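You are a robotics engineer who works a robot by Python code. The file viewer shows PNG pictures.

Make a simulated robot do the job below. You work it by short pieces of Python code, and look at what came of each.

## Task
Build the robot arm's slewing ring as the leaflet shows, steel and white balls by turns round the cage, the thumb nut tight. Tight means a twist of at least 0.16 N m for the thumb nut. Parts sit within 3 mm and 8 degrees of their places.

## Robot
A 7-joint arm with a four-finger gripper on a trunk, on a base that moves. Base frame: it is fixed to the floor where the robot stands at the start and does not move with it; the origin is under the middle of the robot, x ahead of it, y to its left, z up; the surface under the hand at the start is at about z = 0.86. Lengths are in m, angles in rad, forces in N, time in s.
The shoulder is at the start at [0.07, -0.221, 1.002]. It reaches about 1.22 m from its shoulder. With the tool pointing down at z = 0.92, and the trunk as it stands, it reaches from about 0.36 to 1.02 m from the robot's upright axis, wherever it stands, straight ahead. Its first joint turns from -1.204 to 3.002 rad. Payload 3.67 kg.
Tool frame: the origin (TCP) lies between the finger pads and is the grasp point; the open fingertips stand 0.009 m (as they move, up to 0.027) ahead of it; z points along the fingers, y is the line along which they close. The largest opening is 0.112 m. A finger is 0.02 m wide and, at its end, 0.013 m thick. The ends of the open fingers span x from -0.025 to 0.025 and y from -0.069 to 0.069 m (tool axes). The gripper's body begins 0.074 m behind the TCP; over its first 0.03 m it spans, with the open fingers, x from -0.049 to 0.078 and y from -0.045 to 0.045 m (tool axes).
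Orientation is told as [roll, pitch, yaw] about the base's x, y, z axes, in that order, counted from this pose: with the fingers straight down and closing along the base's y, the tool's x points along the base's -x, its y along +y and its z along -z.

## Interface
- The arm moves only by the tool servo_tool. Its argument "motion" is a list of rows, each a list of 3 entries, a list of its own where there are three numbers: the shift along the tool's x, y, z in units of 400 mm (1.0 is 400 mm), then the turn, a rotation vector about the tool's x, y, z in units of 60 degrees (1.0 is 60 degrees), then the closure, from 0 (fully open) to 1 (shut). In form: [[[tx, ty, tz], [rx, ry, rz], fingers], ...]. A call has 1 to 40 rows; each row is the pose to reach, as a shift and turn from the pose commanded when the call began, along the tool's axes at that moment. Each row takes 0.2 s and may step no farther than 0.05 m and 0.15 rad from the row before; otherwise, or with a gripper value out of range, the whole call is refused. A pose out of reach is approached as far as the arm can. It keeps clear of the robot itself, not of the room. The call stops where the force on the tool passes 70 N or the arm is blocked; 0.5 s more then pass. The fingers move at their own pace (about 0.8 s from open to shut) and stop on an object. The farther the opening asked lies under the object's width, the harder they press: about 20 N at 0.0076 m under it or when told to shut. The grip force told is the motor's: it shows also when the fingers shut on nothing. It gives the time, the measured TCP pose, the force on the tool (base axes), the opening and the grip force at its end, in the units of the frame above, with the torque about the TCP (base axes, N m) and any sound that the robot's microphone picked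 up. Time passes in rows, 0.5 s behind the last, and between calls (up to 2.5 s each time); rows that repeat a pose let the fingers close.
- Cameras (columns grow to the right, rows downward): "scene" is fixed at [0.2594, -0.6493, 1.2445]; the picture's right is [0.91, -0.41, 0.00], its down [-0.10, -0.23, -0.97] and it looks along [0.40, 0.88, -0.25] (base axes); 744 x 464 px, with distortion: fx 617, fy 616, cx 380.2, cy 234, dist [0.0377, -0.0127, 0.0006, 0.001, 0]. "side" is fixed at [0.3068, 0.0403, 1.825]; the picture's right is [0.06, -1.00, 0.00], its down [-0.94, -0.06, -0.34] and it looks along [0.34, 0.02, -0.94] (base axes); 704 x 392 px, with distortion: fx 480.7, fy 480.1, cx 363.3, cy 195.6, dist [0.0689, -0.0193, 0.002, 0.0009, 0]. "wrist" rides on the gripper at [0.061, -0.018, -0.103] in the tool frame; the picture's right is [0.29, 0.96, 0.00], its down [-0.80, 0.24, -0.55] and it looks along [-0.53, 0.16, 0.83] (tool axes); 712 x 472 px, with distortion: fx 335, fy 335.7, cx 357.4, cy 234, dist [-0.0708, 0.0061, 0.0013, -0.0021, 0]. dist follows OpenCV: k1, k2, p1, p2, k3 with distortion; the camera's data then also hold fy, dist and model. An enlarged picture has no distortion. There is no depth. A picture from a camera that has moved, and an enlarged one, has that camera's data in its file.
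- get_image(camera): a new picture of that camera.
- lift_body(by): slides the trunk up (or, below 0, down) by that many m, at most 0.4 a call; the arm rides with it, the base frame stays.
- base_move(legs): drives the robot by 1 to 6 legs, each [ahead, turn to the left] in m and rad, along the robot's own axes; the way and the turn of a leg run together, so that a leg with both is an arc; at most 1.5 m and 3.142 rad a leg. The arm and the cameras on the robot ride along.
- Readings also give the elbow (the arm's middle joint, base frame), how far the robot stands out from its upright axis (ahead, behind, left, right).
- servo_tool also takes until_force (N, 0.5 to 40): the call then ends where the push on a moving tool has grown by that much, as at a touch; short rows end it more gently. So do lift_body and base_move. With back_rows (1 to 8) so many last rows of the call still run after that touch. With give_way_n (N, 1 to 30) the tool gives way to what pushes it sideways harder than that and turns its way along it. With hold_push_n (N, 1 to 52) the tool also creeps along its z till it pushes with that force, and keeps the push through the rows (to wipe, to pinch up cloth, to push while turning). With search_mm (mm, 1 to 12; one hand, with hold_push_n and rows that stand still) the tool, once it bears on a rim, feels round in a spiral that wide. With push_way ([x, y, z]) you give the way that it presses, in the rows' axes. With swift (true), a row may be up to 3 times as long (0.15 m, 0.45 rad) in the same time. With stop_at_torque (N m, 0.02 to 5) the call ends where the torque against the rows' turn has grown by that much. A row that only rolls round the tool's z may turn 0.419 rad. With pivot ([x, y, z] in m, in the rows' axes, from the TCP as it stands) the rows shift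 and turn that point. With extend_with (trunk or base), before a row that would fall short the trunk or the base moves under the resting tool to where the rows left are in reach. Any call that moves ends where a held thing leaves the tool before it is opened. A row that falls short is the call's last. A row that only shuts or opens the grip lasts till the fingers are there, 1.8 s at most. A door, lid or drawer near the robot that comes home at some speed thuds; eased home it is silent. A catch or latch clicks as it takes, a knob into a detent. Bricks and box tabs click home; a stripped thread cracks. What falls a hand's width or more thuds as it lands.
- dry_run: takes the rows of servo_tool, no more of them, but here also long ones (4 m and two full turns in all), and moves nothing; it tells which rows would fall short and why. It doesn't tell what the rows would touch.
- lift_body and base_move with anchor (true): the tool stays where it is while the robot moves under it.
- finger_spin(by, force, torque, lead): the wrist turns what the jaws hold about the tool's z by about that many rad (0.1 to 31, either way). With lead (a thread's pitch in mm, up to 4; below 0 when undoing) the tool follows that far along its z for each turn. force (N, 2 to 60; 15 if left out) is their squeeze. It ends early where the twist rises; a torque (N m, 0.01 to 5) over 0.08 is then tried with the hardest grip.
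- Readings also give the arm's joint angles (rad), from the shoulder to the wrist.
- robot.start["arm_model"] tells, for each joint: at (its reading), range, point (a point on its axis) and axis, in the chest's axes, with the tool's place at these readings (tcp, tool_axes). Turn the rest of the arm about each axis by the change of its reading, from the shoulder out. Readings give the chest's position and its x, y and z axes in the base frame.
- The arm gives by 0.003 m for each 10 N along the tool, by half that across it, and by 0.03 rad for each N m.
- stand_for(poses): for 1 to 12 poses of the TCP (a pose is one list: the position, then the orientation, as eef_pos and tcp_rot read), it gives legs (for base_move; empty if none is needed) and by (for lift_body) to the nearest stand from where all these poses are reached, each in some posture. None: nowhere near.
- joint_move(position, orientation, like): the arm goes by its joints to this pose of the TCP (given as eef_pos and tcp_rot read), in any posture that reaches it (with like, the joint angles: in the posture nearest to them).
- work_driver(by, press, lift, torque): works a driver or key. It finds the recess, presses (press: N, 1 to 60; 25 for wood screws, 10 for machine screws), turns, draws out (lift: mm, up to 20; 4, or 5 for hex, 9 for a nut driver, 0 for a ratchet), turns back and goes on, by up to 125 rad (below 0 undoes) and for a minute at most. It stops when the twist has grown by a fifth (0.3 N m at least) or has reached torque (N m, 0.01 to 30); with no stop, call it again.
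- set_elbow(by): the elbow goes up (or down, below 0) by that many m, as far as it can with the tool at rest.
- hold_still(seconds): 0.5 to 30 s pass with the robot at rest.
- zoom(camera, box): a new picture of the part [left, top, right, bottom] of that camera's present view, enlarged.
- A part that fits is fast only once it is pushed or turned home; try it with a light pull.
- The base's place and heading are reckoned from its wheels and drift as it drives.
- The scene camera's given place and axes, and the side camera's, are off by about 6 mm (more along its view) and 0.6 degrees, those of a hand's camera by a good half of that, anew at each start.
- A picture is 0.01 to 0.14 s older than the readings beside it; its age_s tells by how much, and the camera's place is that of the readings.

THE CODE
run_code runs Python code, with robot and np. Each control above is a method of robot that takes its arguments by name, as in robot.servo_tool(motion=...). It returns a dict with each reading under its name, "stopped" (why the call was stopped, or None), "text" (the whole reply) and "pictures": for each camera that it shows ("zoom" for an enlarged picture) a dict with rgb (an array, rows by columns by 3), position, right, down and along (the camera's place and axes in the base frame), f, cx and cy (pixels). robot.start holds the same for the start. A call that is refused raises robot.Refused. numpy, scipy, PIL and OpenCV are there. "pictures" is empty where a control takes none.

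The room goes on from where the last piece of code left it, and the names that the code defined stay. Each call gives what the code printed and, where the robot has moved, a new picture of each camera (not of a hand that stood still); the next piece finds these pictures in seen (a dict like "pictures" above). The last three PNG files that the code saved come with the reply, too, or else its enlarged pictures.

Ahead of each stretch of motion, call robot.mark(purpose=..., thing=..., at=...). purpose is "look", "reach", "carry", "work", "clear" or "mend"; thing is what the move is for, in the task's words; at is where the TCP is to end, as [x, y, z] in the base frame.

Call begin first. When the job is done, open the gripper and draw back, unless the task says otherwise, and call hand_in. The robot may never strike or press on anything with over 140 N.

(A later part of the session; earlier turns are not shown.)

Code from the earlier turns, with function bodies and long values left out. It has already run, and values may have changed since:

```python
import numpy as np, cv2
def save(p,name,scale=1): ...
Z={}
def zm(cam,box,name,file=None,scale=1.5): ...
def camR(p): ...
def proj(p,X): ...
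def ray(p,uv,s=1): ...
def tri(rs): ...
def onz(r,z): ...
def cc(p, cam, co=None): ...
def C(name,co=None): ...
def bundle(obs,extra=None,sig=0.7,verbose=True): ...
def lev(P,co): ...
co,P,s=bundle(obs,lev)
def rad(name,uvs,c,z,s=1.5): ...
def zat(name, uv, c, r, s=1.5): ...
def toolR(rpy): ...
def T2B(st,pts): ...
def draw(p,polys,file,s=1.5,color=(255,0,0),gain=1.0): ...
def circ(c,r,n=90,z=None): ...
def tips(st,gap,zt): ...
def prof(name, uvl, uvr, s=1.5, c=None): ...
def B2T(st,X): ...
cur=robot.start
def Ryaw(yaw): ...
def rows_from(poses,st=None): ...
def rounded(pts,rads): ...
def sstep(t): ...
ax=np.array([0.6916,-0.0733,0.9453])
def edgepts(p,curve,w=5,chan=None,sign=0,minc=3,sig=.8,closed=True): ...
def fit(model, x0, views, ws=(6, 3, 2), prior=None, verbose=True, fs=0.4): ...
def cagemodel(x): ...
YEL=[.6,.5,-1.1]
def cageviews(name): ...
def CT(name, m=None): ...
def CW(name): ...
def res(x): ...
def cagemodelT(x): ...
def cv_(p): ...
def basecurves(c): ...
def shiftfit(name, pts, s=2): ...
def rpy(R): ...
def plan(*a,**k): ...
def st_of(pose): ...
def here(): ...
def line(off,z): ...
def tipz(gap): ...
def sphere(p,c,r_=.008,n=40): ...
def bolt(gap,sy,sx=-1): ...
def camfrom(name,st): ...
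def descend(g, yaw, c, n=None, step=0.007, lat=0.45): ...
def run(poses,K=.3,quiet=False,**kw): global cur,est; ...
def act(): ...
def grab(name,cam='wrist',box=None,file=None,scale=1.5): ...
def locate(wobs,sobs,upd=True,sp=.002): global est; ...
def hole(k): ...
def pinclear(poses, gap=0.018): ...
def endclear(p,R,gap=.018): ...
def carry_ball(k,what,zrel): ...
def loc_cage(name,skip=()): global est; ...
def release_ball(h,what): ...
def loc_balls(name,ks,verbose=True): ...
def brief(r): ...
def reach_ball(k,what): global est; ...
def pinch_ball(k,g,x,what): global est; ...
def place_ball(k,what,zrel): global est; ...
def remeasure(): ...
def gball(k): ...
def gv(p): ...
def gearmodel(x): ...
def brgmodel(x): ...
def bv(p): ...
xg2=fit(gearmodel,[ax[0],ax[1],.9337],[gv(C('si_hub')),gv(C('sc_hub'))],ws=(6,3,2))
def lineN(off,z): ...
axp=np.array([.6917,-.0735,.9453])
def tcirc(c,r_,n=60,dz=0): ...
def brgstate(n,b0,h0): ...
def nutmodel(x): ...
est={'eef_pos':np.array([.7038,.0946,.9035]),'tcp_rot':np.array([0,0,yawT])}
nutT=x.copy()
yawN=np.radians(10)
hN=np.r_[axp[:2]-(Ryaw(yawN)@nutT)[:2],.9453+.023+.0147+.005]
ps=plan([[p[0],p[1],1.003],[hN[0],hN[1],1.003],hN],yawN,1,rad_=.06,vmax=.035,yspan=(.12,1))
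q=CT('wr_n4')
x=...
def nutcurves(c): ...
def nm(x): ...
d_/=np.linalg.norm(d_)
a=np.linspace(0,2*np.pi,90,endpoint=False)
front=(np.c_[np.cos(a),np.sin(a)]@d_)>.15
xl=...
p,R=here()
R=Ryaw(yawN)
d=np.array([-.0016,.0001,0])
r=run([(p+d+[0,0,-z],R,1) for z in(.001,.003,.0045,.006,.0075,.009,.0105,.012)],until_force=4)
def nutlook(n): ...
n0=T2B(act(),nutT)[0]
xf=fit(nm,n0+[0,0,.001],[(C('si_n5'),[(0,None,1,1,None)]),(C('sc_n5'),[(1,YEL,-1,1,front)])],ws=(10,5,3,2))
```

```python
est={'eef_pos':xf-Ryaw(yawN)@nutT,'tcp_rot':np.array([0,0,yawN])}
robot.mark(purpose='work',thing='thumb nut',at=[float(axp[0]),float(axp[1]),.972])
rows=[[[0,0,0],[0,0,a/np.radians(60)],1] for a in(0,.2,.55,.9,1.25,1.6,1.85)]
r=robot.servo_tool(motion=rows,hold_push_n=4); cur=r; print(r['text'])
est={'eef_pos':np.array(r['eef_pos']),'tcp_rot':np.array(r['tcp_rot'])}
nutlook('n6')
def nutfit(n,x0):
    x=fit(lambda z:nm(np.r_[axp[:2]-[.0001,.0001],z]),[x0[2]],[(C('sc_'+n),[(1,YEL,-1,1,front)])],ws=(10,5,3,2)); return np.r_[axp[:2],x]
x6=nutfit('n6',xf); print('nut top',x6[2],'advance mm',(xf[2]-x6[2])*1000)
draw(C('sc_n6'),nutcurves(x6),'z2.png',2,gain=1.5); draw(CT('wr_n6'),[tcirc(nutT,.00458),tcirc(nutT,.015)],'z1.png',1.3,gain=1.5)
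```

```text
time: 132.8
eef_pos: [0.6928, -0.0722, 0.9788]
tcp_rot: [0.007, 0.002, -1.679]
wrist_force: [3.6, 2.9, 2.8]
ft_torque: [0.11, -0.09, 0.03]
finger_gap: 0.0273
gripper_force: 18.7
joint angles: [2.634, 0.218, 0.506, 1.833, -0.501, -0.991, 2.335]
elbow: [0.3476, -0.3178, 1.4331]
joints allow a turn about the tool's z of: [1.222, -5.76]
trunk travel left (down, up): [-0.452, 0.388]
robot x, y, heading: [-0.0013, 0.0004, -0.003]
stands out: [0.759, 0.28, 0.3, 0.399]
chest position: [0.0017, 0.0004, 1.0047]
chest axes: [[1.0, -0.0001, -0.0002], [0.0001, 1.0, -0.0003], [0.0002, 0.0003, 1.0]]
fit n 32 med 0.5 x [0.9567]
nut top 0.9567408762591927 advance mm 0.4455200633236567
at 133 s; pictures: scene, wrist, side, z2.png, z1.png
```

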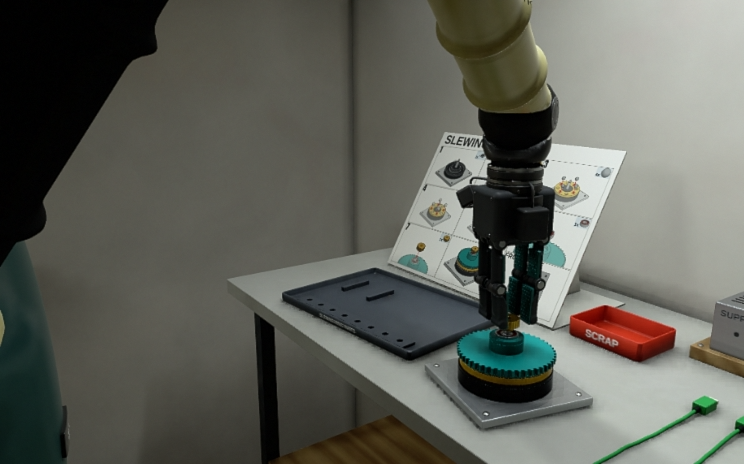

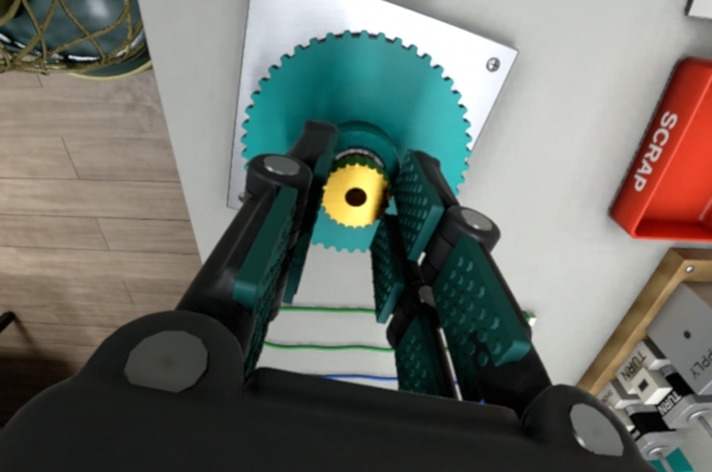

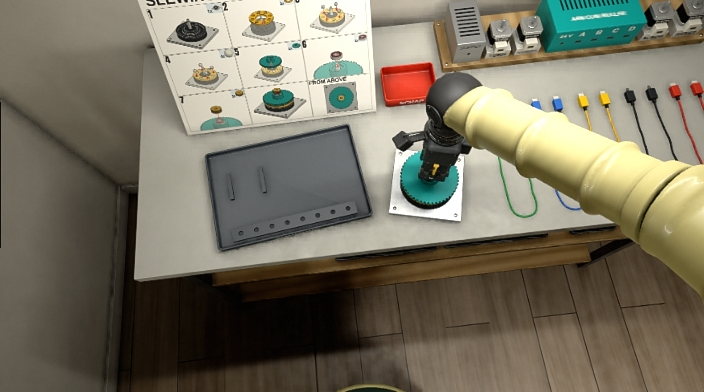

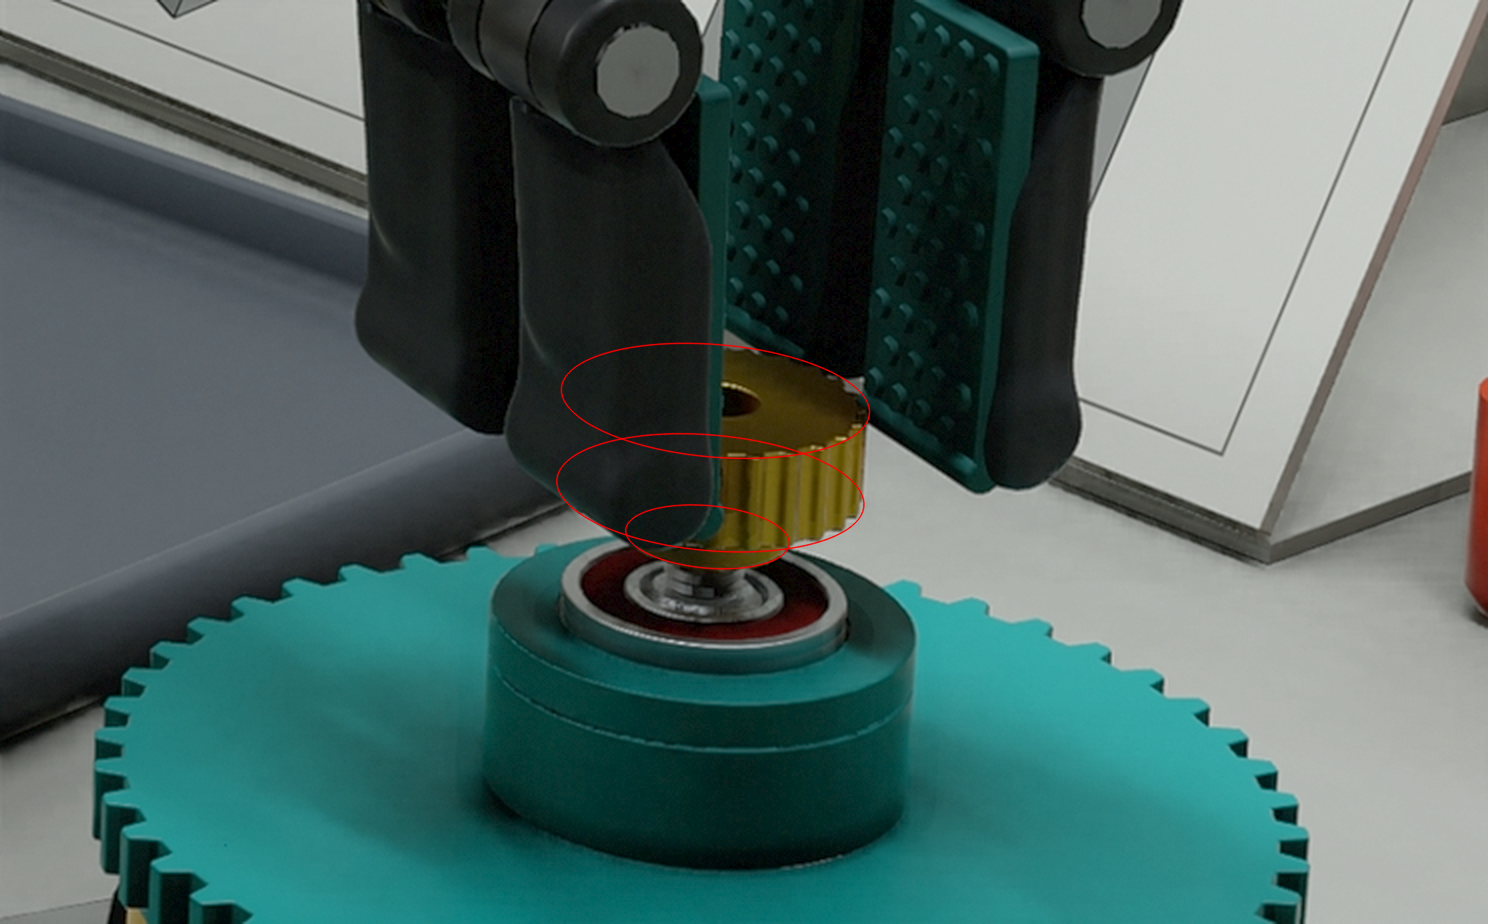

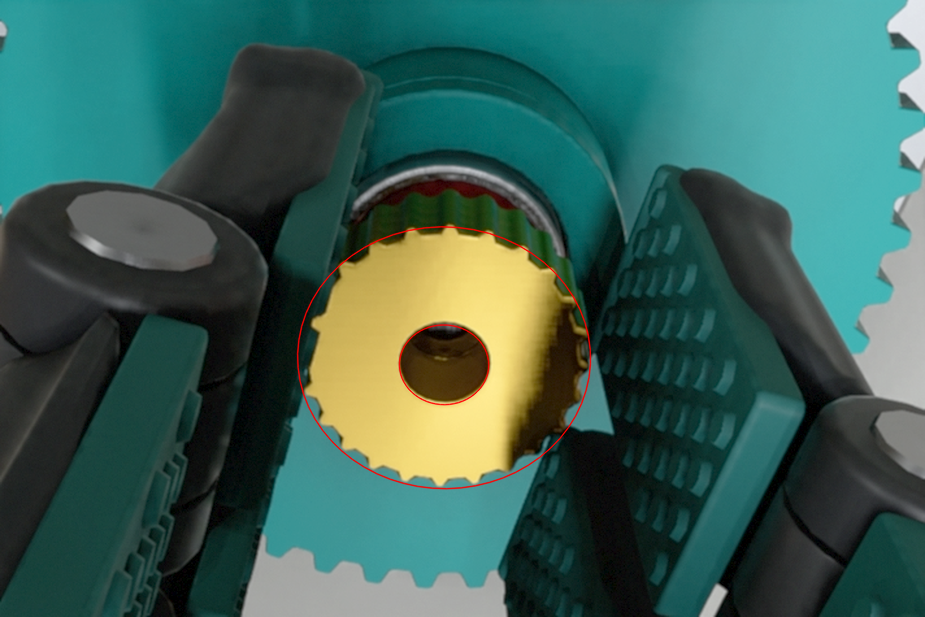

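```python
R=toolR(cur['tcp_rot']); sh=list(R.T@np.array([.0004,.0004,-.0025])/.4); sh=[float(s) for s in sh]
rows=[[[0,0,0],[0,0,0],.67],[sh,[0,0,0],.67]]+[[sh,[0,0,-a/np.radians(60)],.67] for a in(.3,.7,1.1,1.5,1.9,2.2)]
robot.mark(purpose='work',thing='thumb nut',at=[float(axp[0]),float(axp[1]),.971])
r=robot.servo_tool(motion=rows); cur=r; brief(r); print(r['joint angles'])
est={'eef_pos':np.array(r['eef_pos']),'tcp_rot':np.array(r['tcp_rot'])}
nutlook('n7'); q=CT('wr_n7')
x=fit(lambda x:[tcirc(x,.00458,40)],[0,0,.0195],[(q,[(0,None,1,1,None)])],ws=(24,12,6,3)); print('nut in tool',x*1000)
draw(q,[tcirc(x,.00458),tcirc(x,.015)],'z1.png',1.3,gain=1.5)
draw(C('sc_n7'),nutcurves(x6)+[T2B(act(),bolt(cur['finger_gap'],sy,1)) for sy in(-1,1)],'z2.png',1.5,gain=1.5)
```

```text
{'stopped': None, 'time': 135.6, 'eef_pos': [0.691, -0.0731, 0.9753], 'tcp_rot': [0.0, 0.002, 0.522], 'wrist_force': [-0.7, -0.1, -0.4], 'finger_gap': 0.0369, 'gripper_force': 0.1}
[2.365, 0.504, 0.923, 1.833, -0.937, -1.264, 0.475]
fit n 40 med 0.24 x [-0.0018  0.0005  0.0215]
nut in tool [-1.8459  0.4703 21.4628]
at 136 s; pictures: scene, wrist, side, z1.png, z2.png
```

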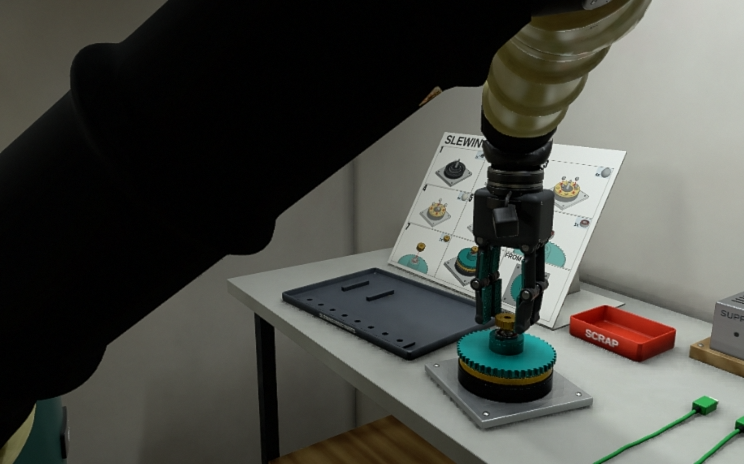

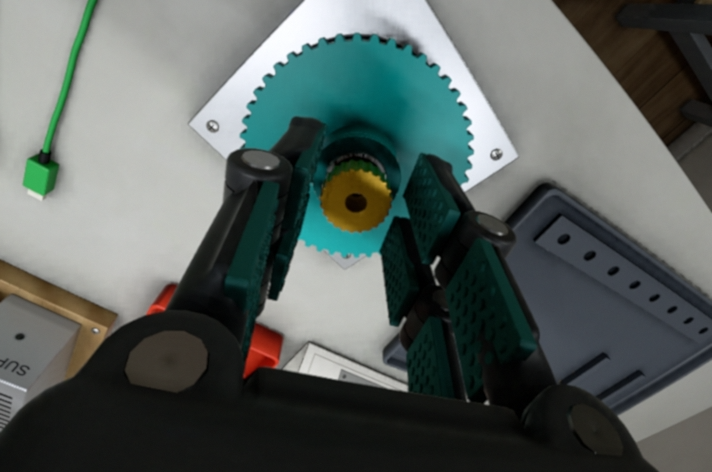

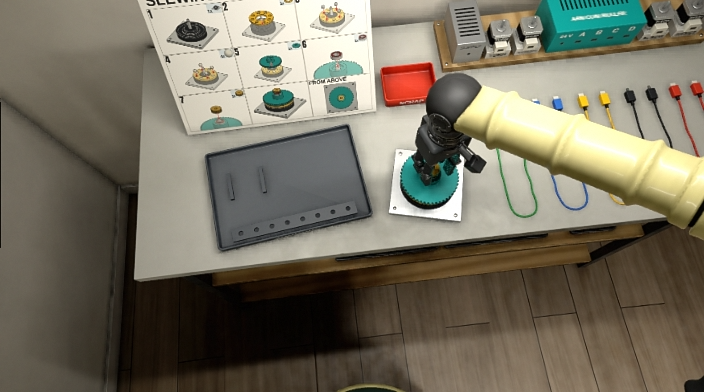

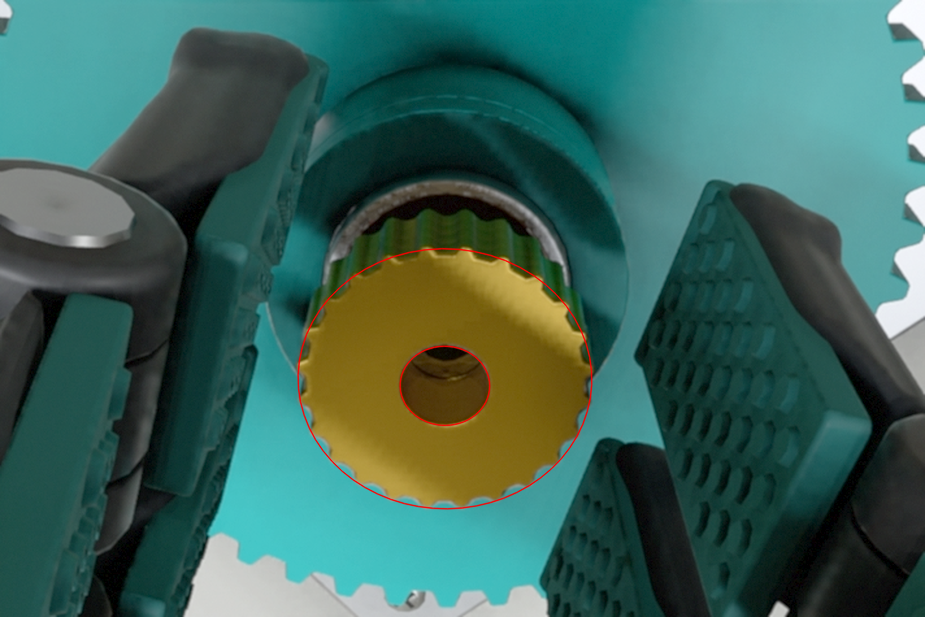

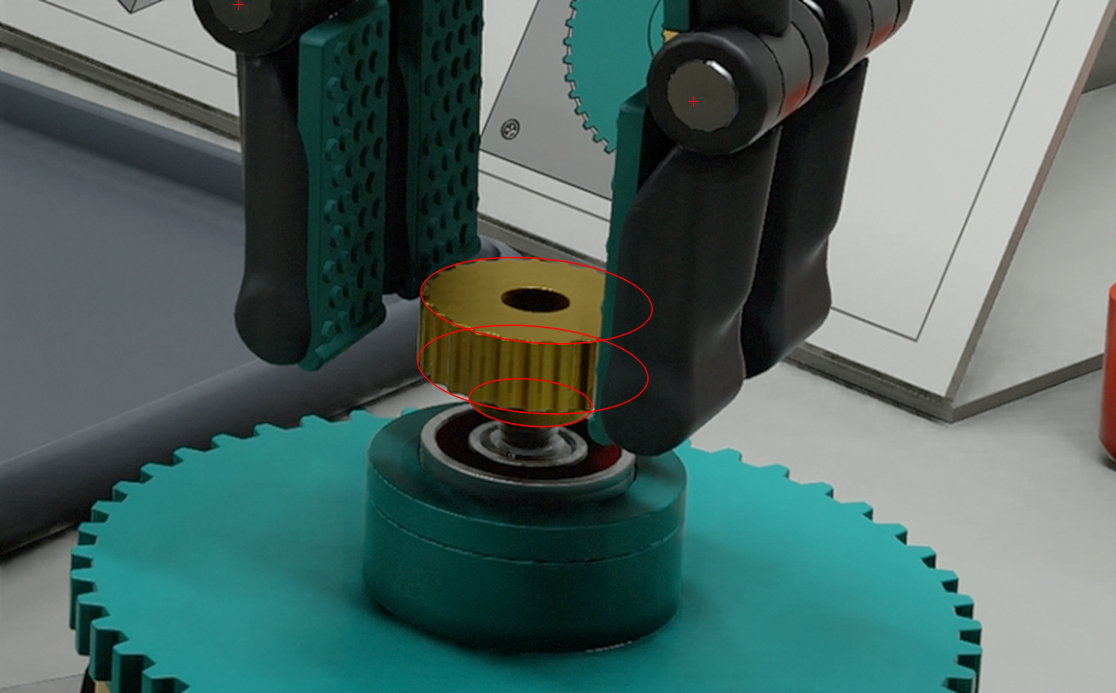

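```python
r=robot.finger_spin(by=31,force=15,torque=0.26,lead=1.25); cur=r; print(r['text'])
est={'eef_pos':np.array(r['eef_pos']),'tcp_rot':np.array(r['tcp_rot'])}
nutlook('n8')
draw(C('sc_n8'),nutcurves(np.r_[axp[:2],.9512]),'z2.png',2,gain=1.5); save(Z['wr_n8'],'z1.png',1.3)
```

```text
time: 205.3
eef_pos: [0.6925, -0.0735, 0.9706]
tcp_rot: [-0.011, -0.003, 1.136]
wrist_force: [0.0, -1.2, -0.2]
mean force: [-0.31, 0.15, -0.33]
ft_torque: [-0.02, -0.02, 0.0]
finger_gap: 0.0428
gripper_force: 0.1
joint angles: [2.346, 0.515, 0.948, 1.84, -0.969, -1.267, -0.115]
elbow: [0.419, -0.4524, 1.3159]
trunk travel left (down, up): [-0.451, 0.389]
robot x, y, heading: [-0.0013, 0.0003, -0.003]
stands out: [0.75, 0.28, 0.3, 0.545]
chest position: [0.0007, -0.0014, 1.0019]
chest axes: [[1.0, 0.0, -0.0002], [0.0, 1.0, 0.0003], [0.0002, -0.0003, 1.0]]
fingers rolled: 18.239
strokes: 7
at 205 s; pictures: scene, wrist, side, z2.png, z1.png
```

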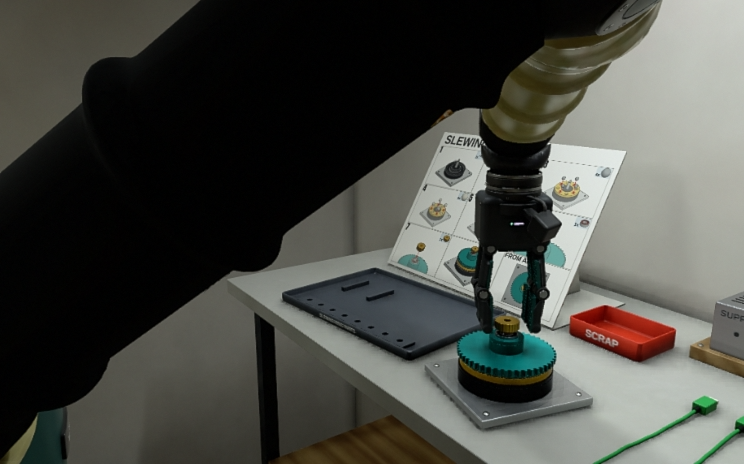

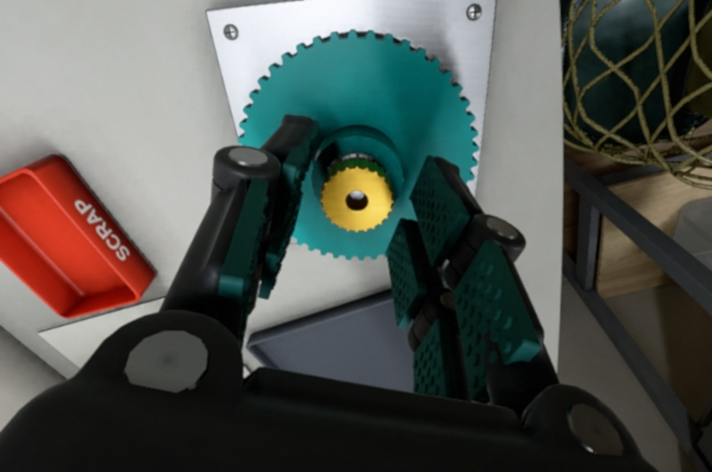

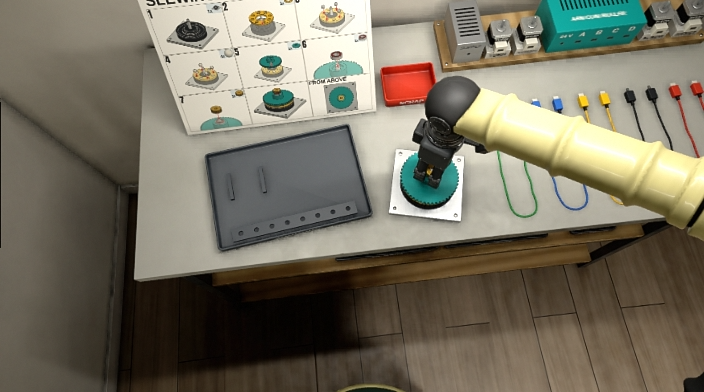

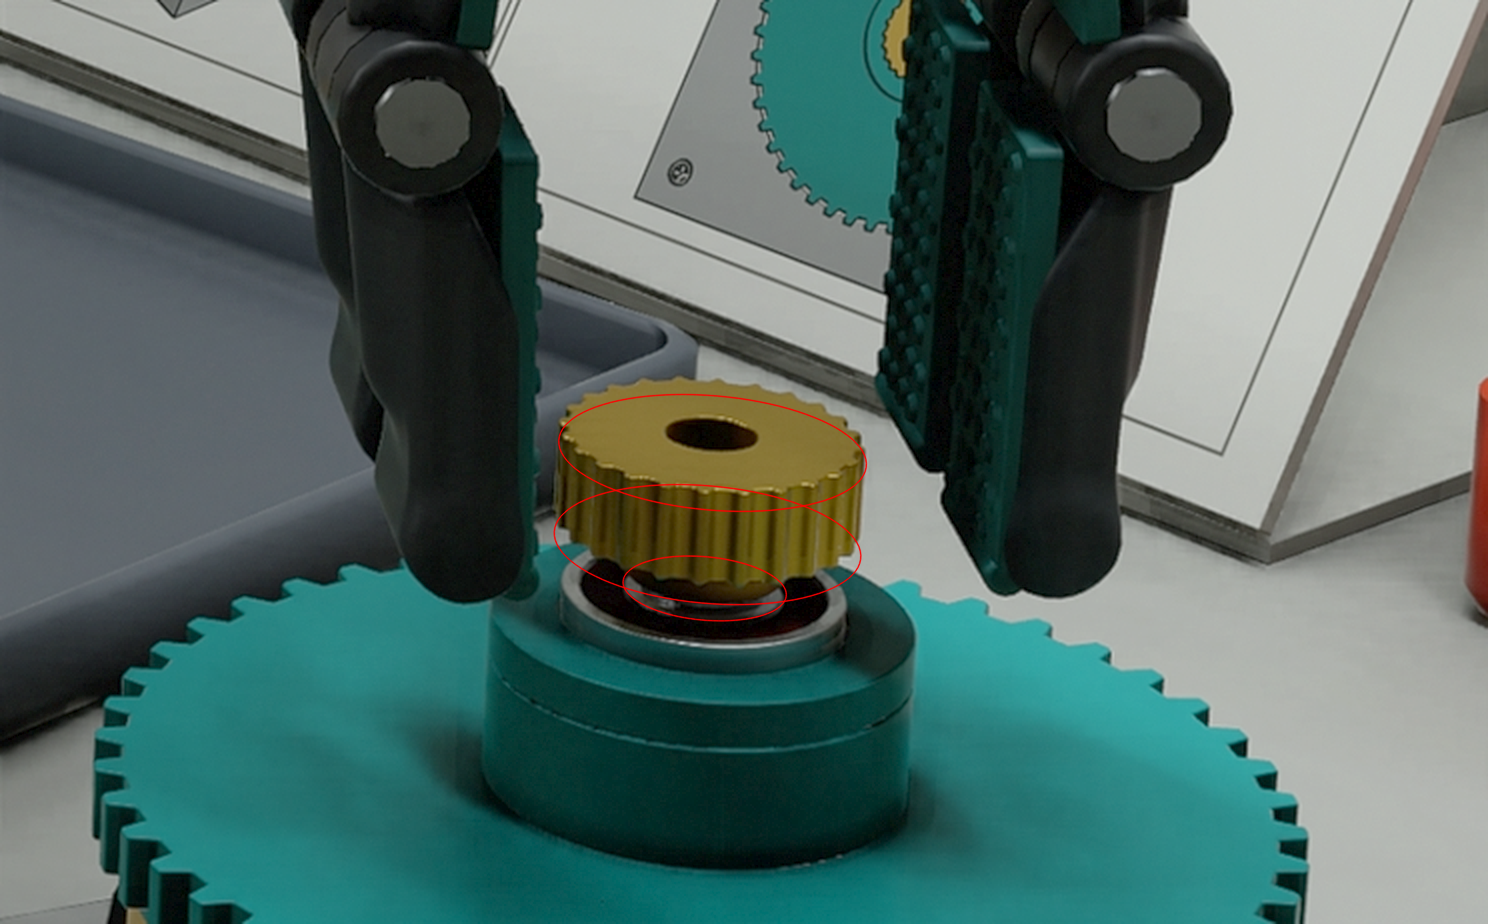

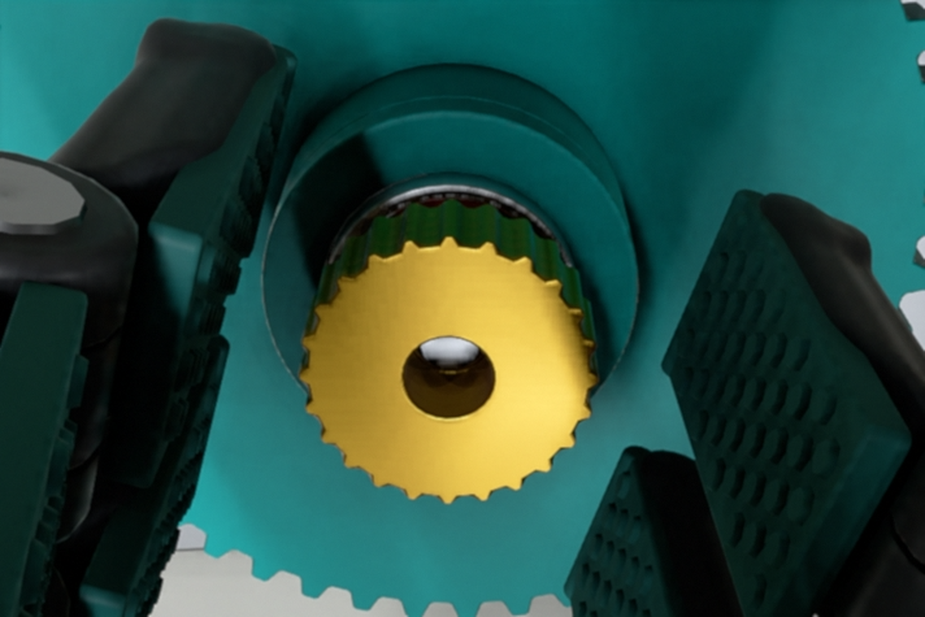

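```python
r=robot.finger_spin(by=16,force=15,torque=0.26,lead=1.25); cur=r; print(r['text'])
est={'eef_pos':np.array(r['eef_pos']),'tcp_rot':np.array(r['tcp_rot'])}
nutlook('n9')
draw(C('sc_n9'),nutcurves(np.r_[axp[:2],.9512]),'z2.png',2,gain=1.5); save(Z['wr_n9'],'z1.png',1.3)
```

```text
time: 227.9
eef_pos: [0.6919, -0.0742, 0.9696]
tcp_rot: [-0.004, -0.009, -0.013]
wrist_force: [-0.7, 0.0, -0.1]
mean force: [0.15, 0.48, 0.21]
ft_torque: [0.0, -0.04, 0.04]
finger_gap: 0.042
gripper_force: 0.1
joint angles: [2.623, 0.22, 0.51, 1.84, -0.52, -0.979, 0.686]
elbow: [0.3536, -0.3154, 1.4322]
trunk travel left (down, up): [-0.45, 0.39]
robot x, y, heading: [-0.0013, 0.0003, -0.003]
stands out: [0.758, 0.28, 0.3, 0.401]
chest position: [0.0007, -0.0013, 1.0019]
chest axes: [[1.0, 0.0, -0.0002], [0.0, 1.0, 0.0003], [0.0002, -0.0003, 1.0]]
fingers rolled: 5.131
strokes: 4
stopped: the twist at the wrist rose to the torque asked for
at 228 s; pictures: scene, wrist, side, z2.png, z1.png
```

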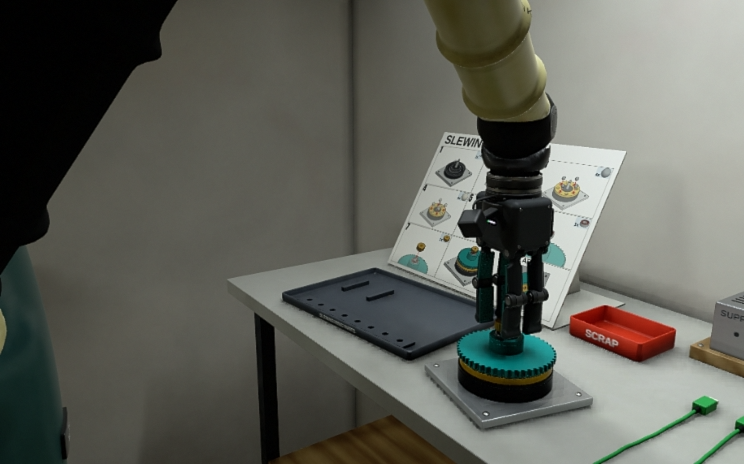

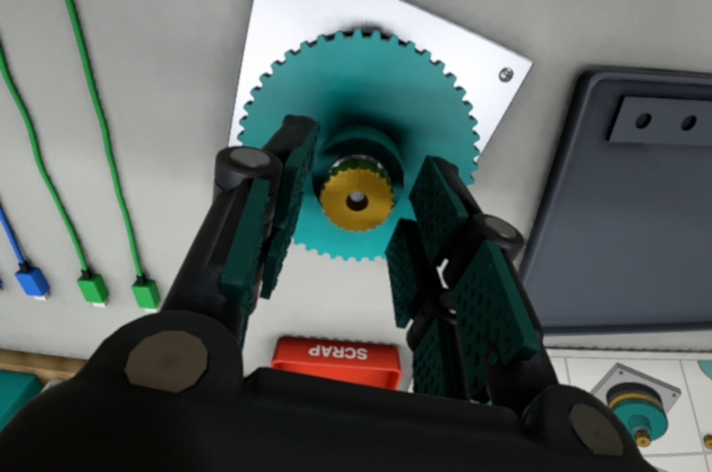

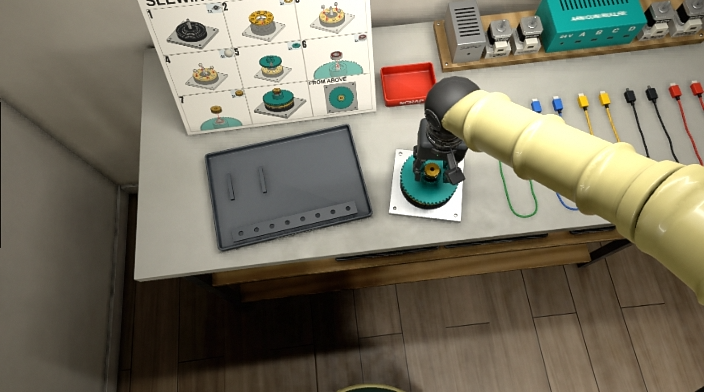

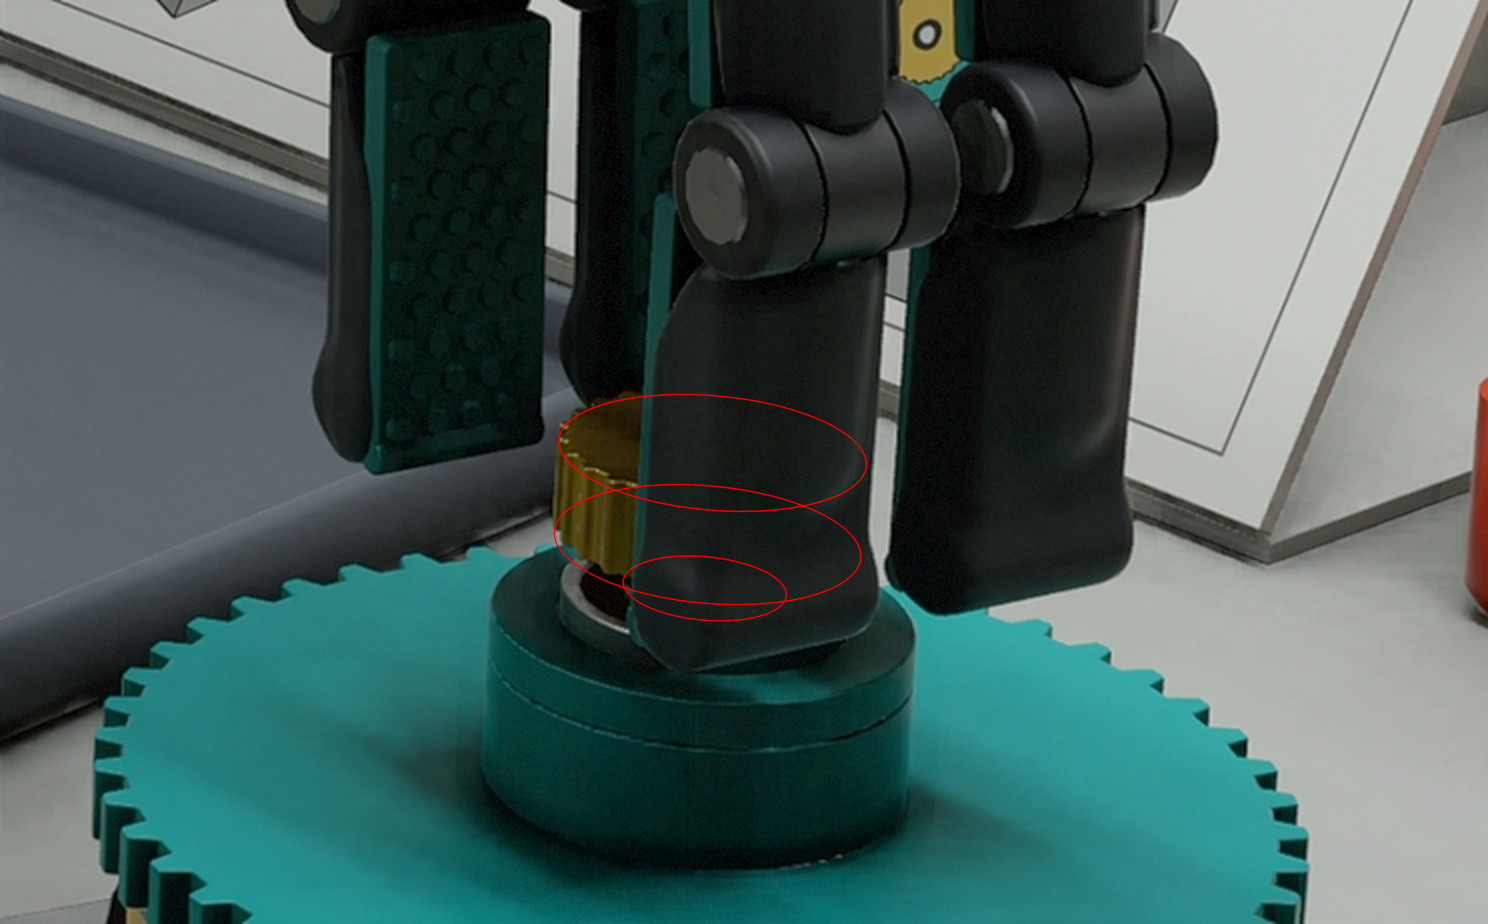

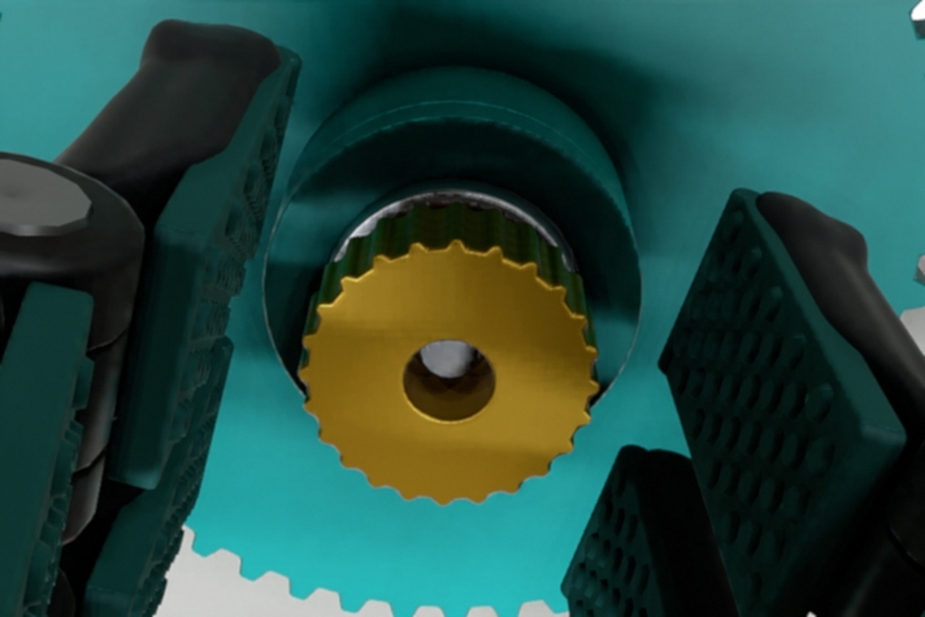

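```python
grab('si_leaf','side',[255,82,305,112],'z1.png',2)
grab('si_n10','side',[412,152,452,190]); 
x=fit(lambda z:[circ(np.r_[axp[:2]-[.0001,.0001],z],.00458,40)],[.952],[(C('si_n10'),[(0,None,1,1,None)])],ws=(8,4,2)); print(x)
draw(C('si_n10'),nutcurves(np.r_[axp[:2],x])[:1],'z2.png',1.5,gain=1.5)
grab('sc_n10','scene',[485,308,530,348]); draw(C('sc_n10'),nutcurves(np.r_[axp[:2]-[.0001,.0001],.9522])+[circ(axp,.014,z=.9366)],'z3.png',1.5,gain=1.7)
```

```text
fit n 40 med 0.51 x [0.9517]
[0.9517]
at 228 s; pictures: z1.png, z2.png, z3.png
```

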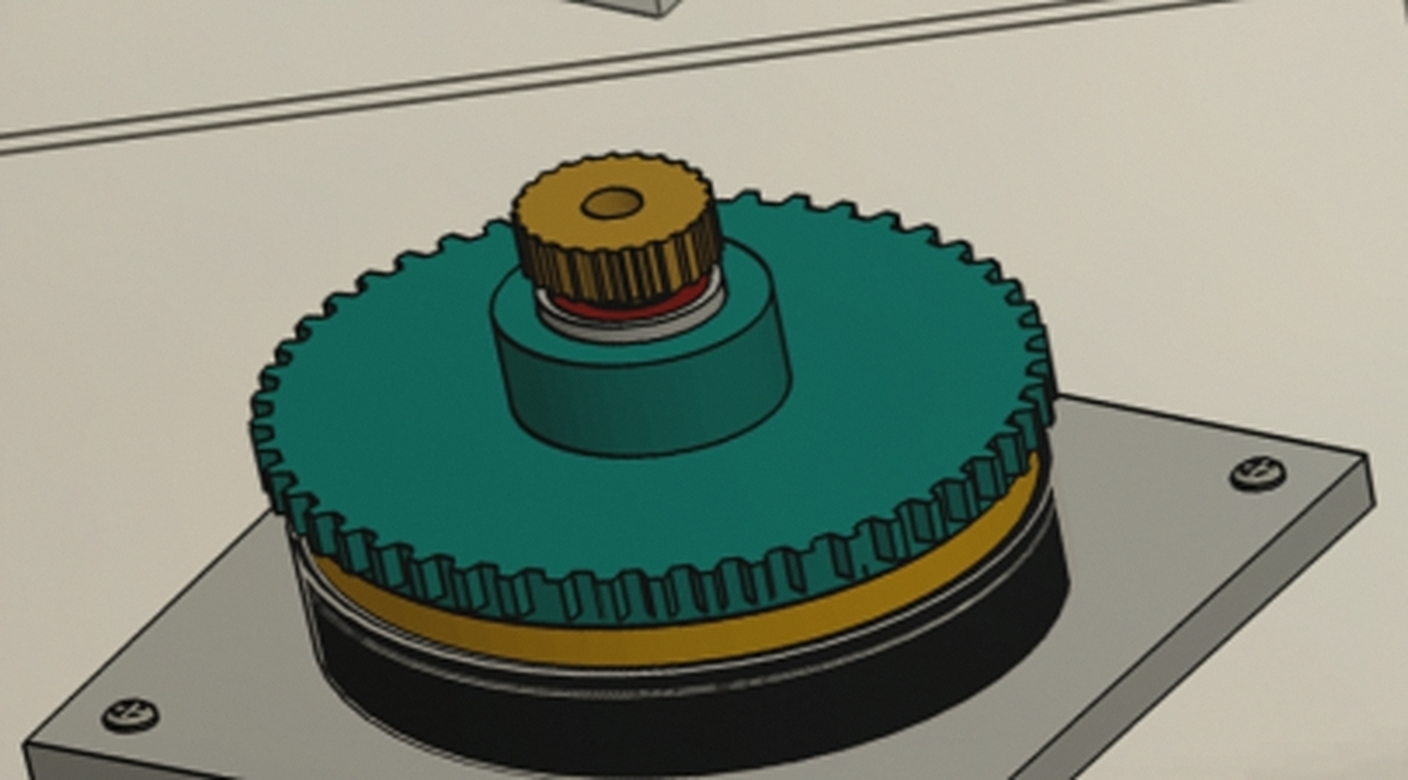

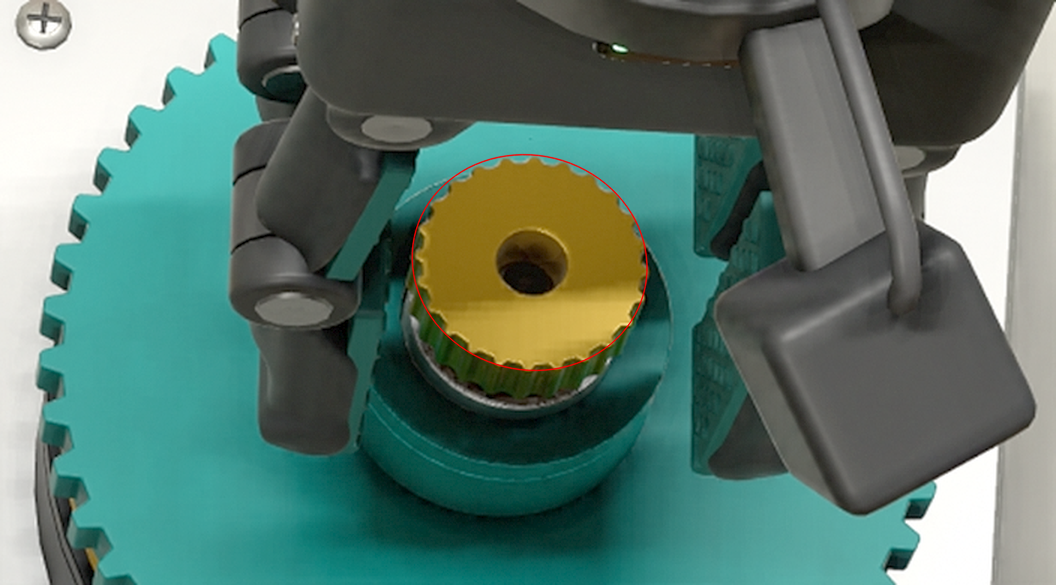

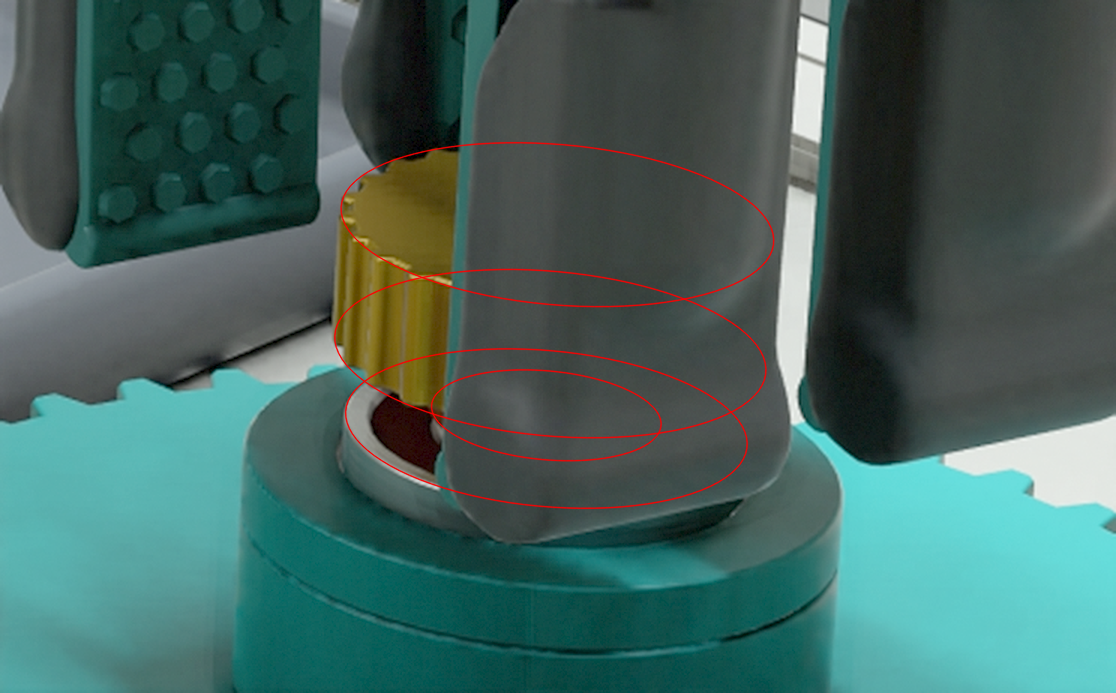

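```python
est={'eef_pos':np.array(cur['eef_pos']),'tcp_rot':np.array([0,0,cur['tcp_rot'][2]])}
p,R=here(); endp=p+[-.01,-.03,.15]
robot.mark(purpose='clear',thing='thumb nut',at=list(map(float,endp)))
r=run(plan([p+[0,0,.07],endp],cur['tcp_rot'][2],.62,0,rad_=.03,vmax=.035,cspan=(.15,.9)))
grab('sc_fin','scene',[440,300,580,410]); draw(C('sc_fin'),[],'z1.png',2,gain=1.4)
grab('si_fin','side',[385,135,475,230],'z2.png',1.5)
xg3=fit(gearmodel,[ax[0],ax[1],.9336],[gv(C('si_fin')),gv(C('sc_fin'))],ws=(6,3,2)); print((xg3-axp)*1000)
a=robot.start['pictures']['side']['rgb']; b=robot.get_image(camera='side')['pictures']['side']['rgb']
save(np.dstack([a[...,1],b[...,1],b[...,1]]),'z3.png',1.6)
```

```text
{'stopped': None, 'time': 229.8, 'eef_pos': [0.681, -0.1044, 1.1197], 'tcp_rot': [-0.002, -0.017, -0.012], 'wrist_force': [-0.5, 0.5, -0.7], 'finger_gap': 0.1115, 'gripper_force': 0.0}
  read-plan mm [-0.9 -0.2  0.1]
fit n 257 med 0.3 x [ 0.6919 -0.0732  0.9335]
[  0.2373   0.2535 -11.8384]
at 230 s; pictures: scene, wrist, side, z1.png, z2.png, z3.png
```

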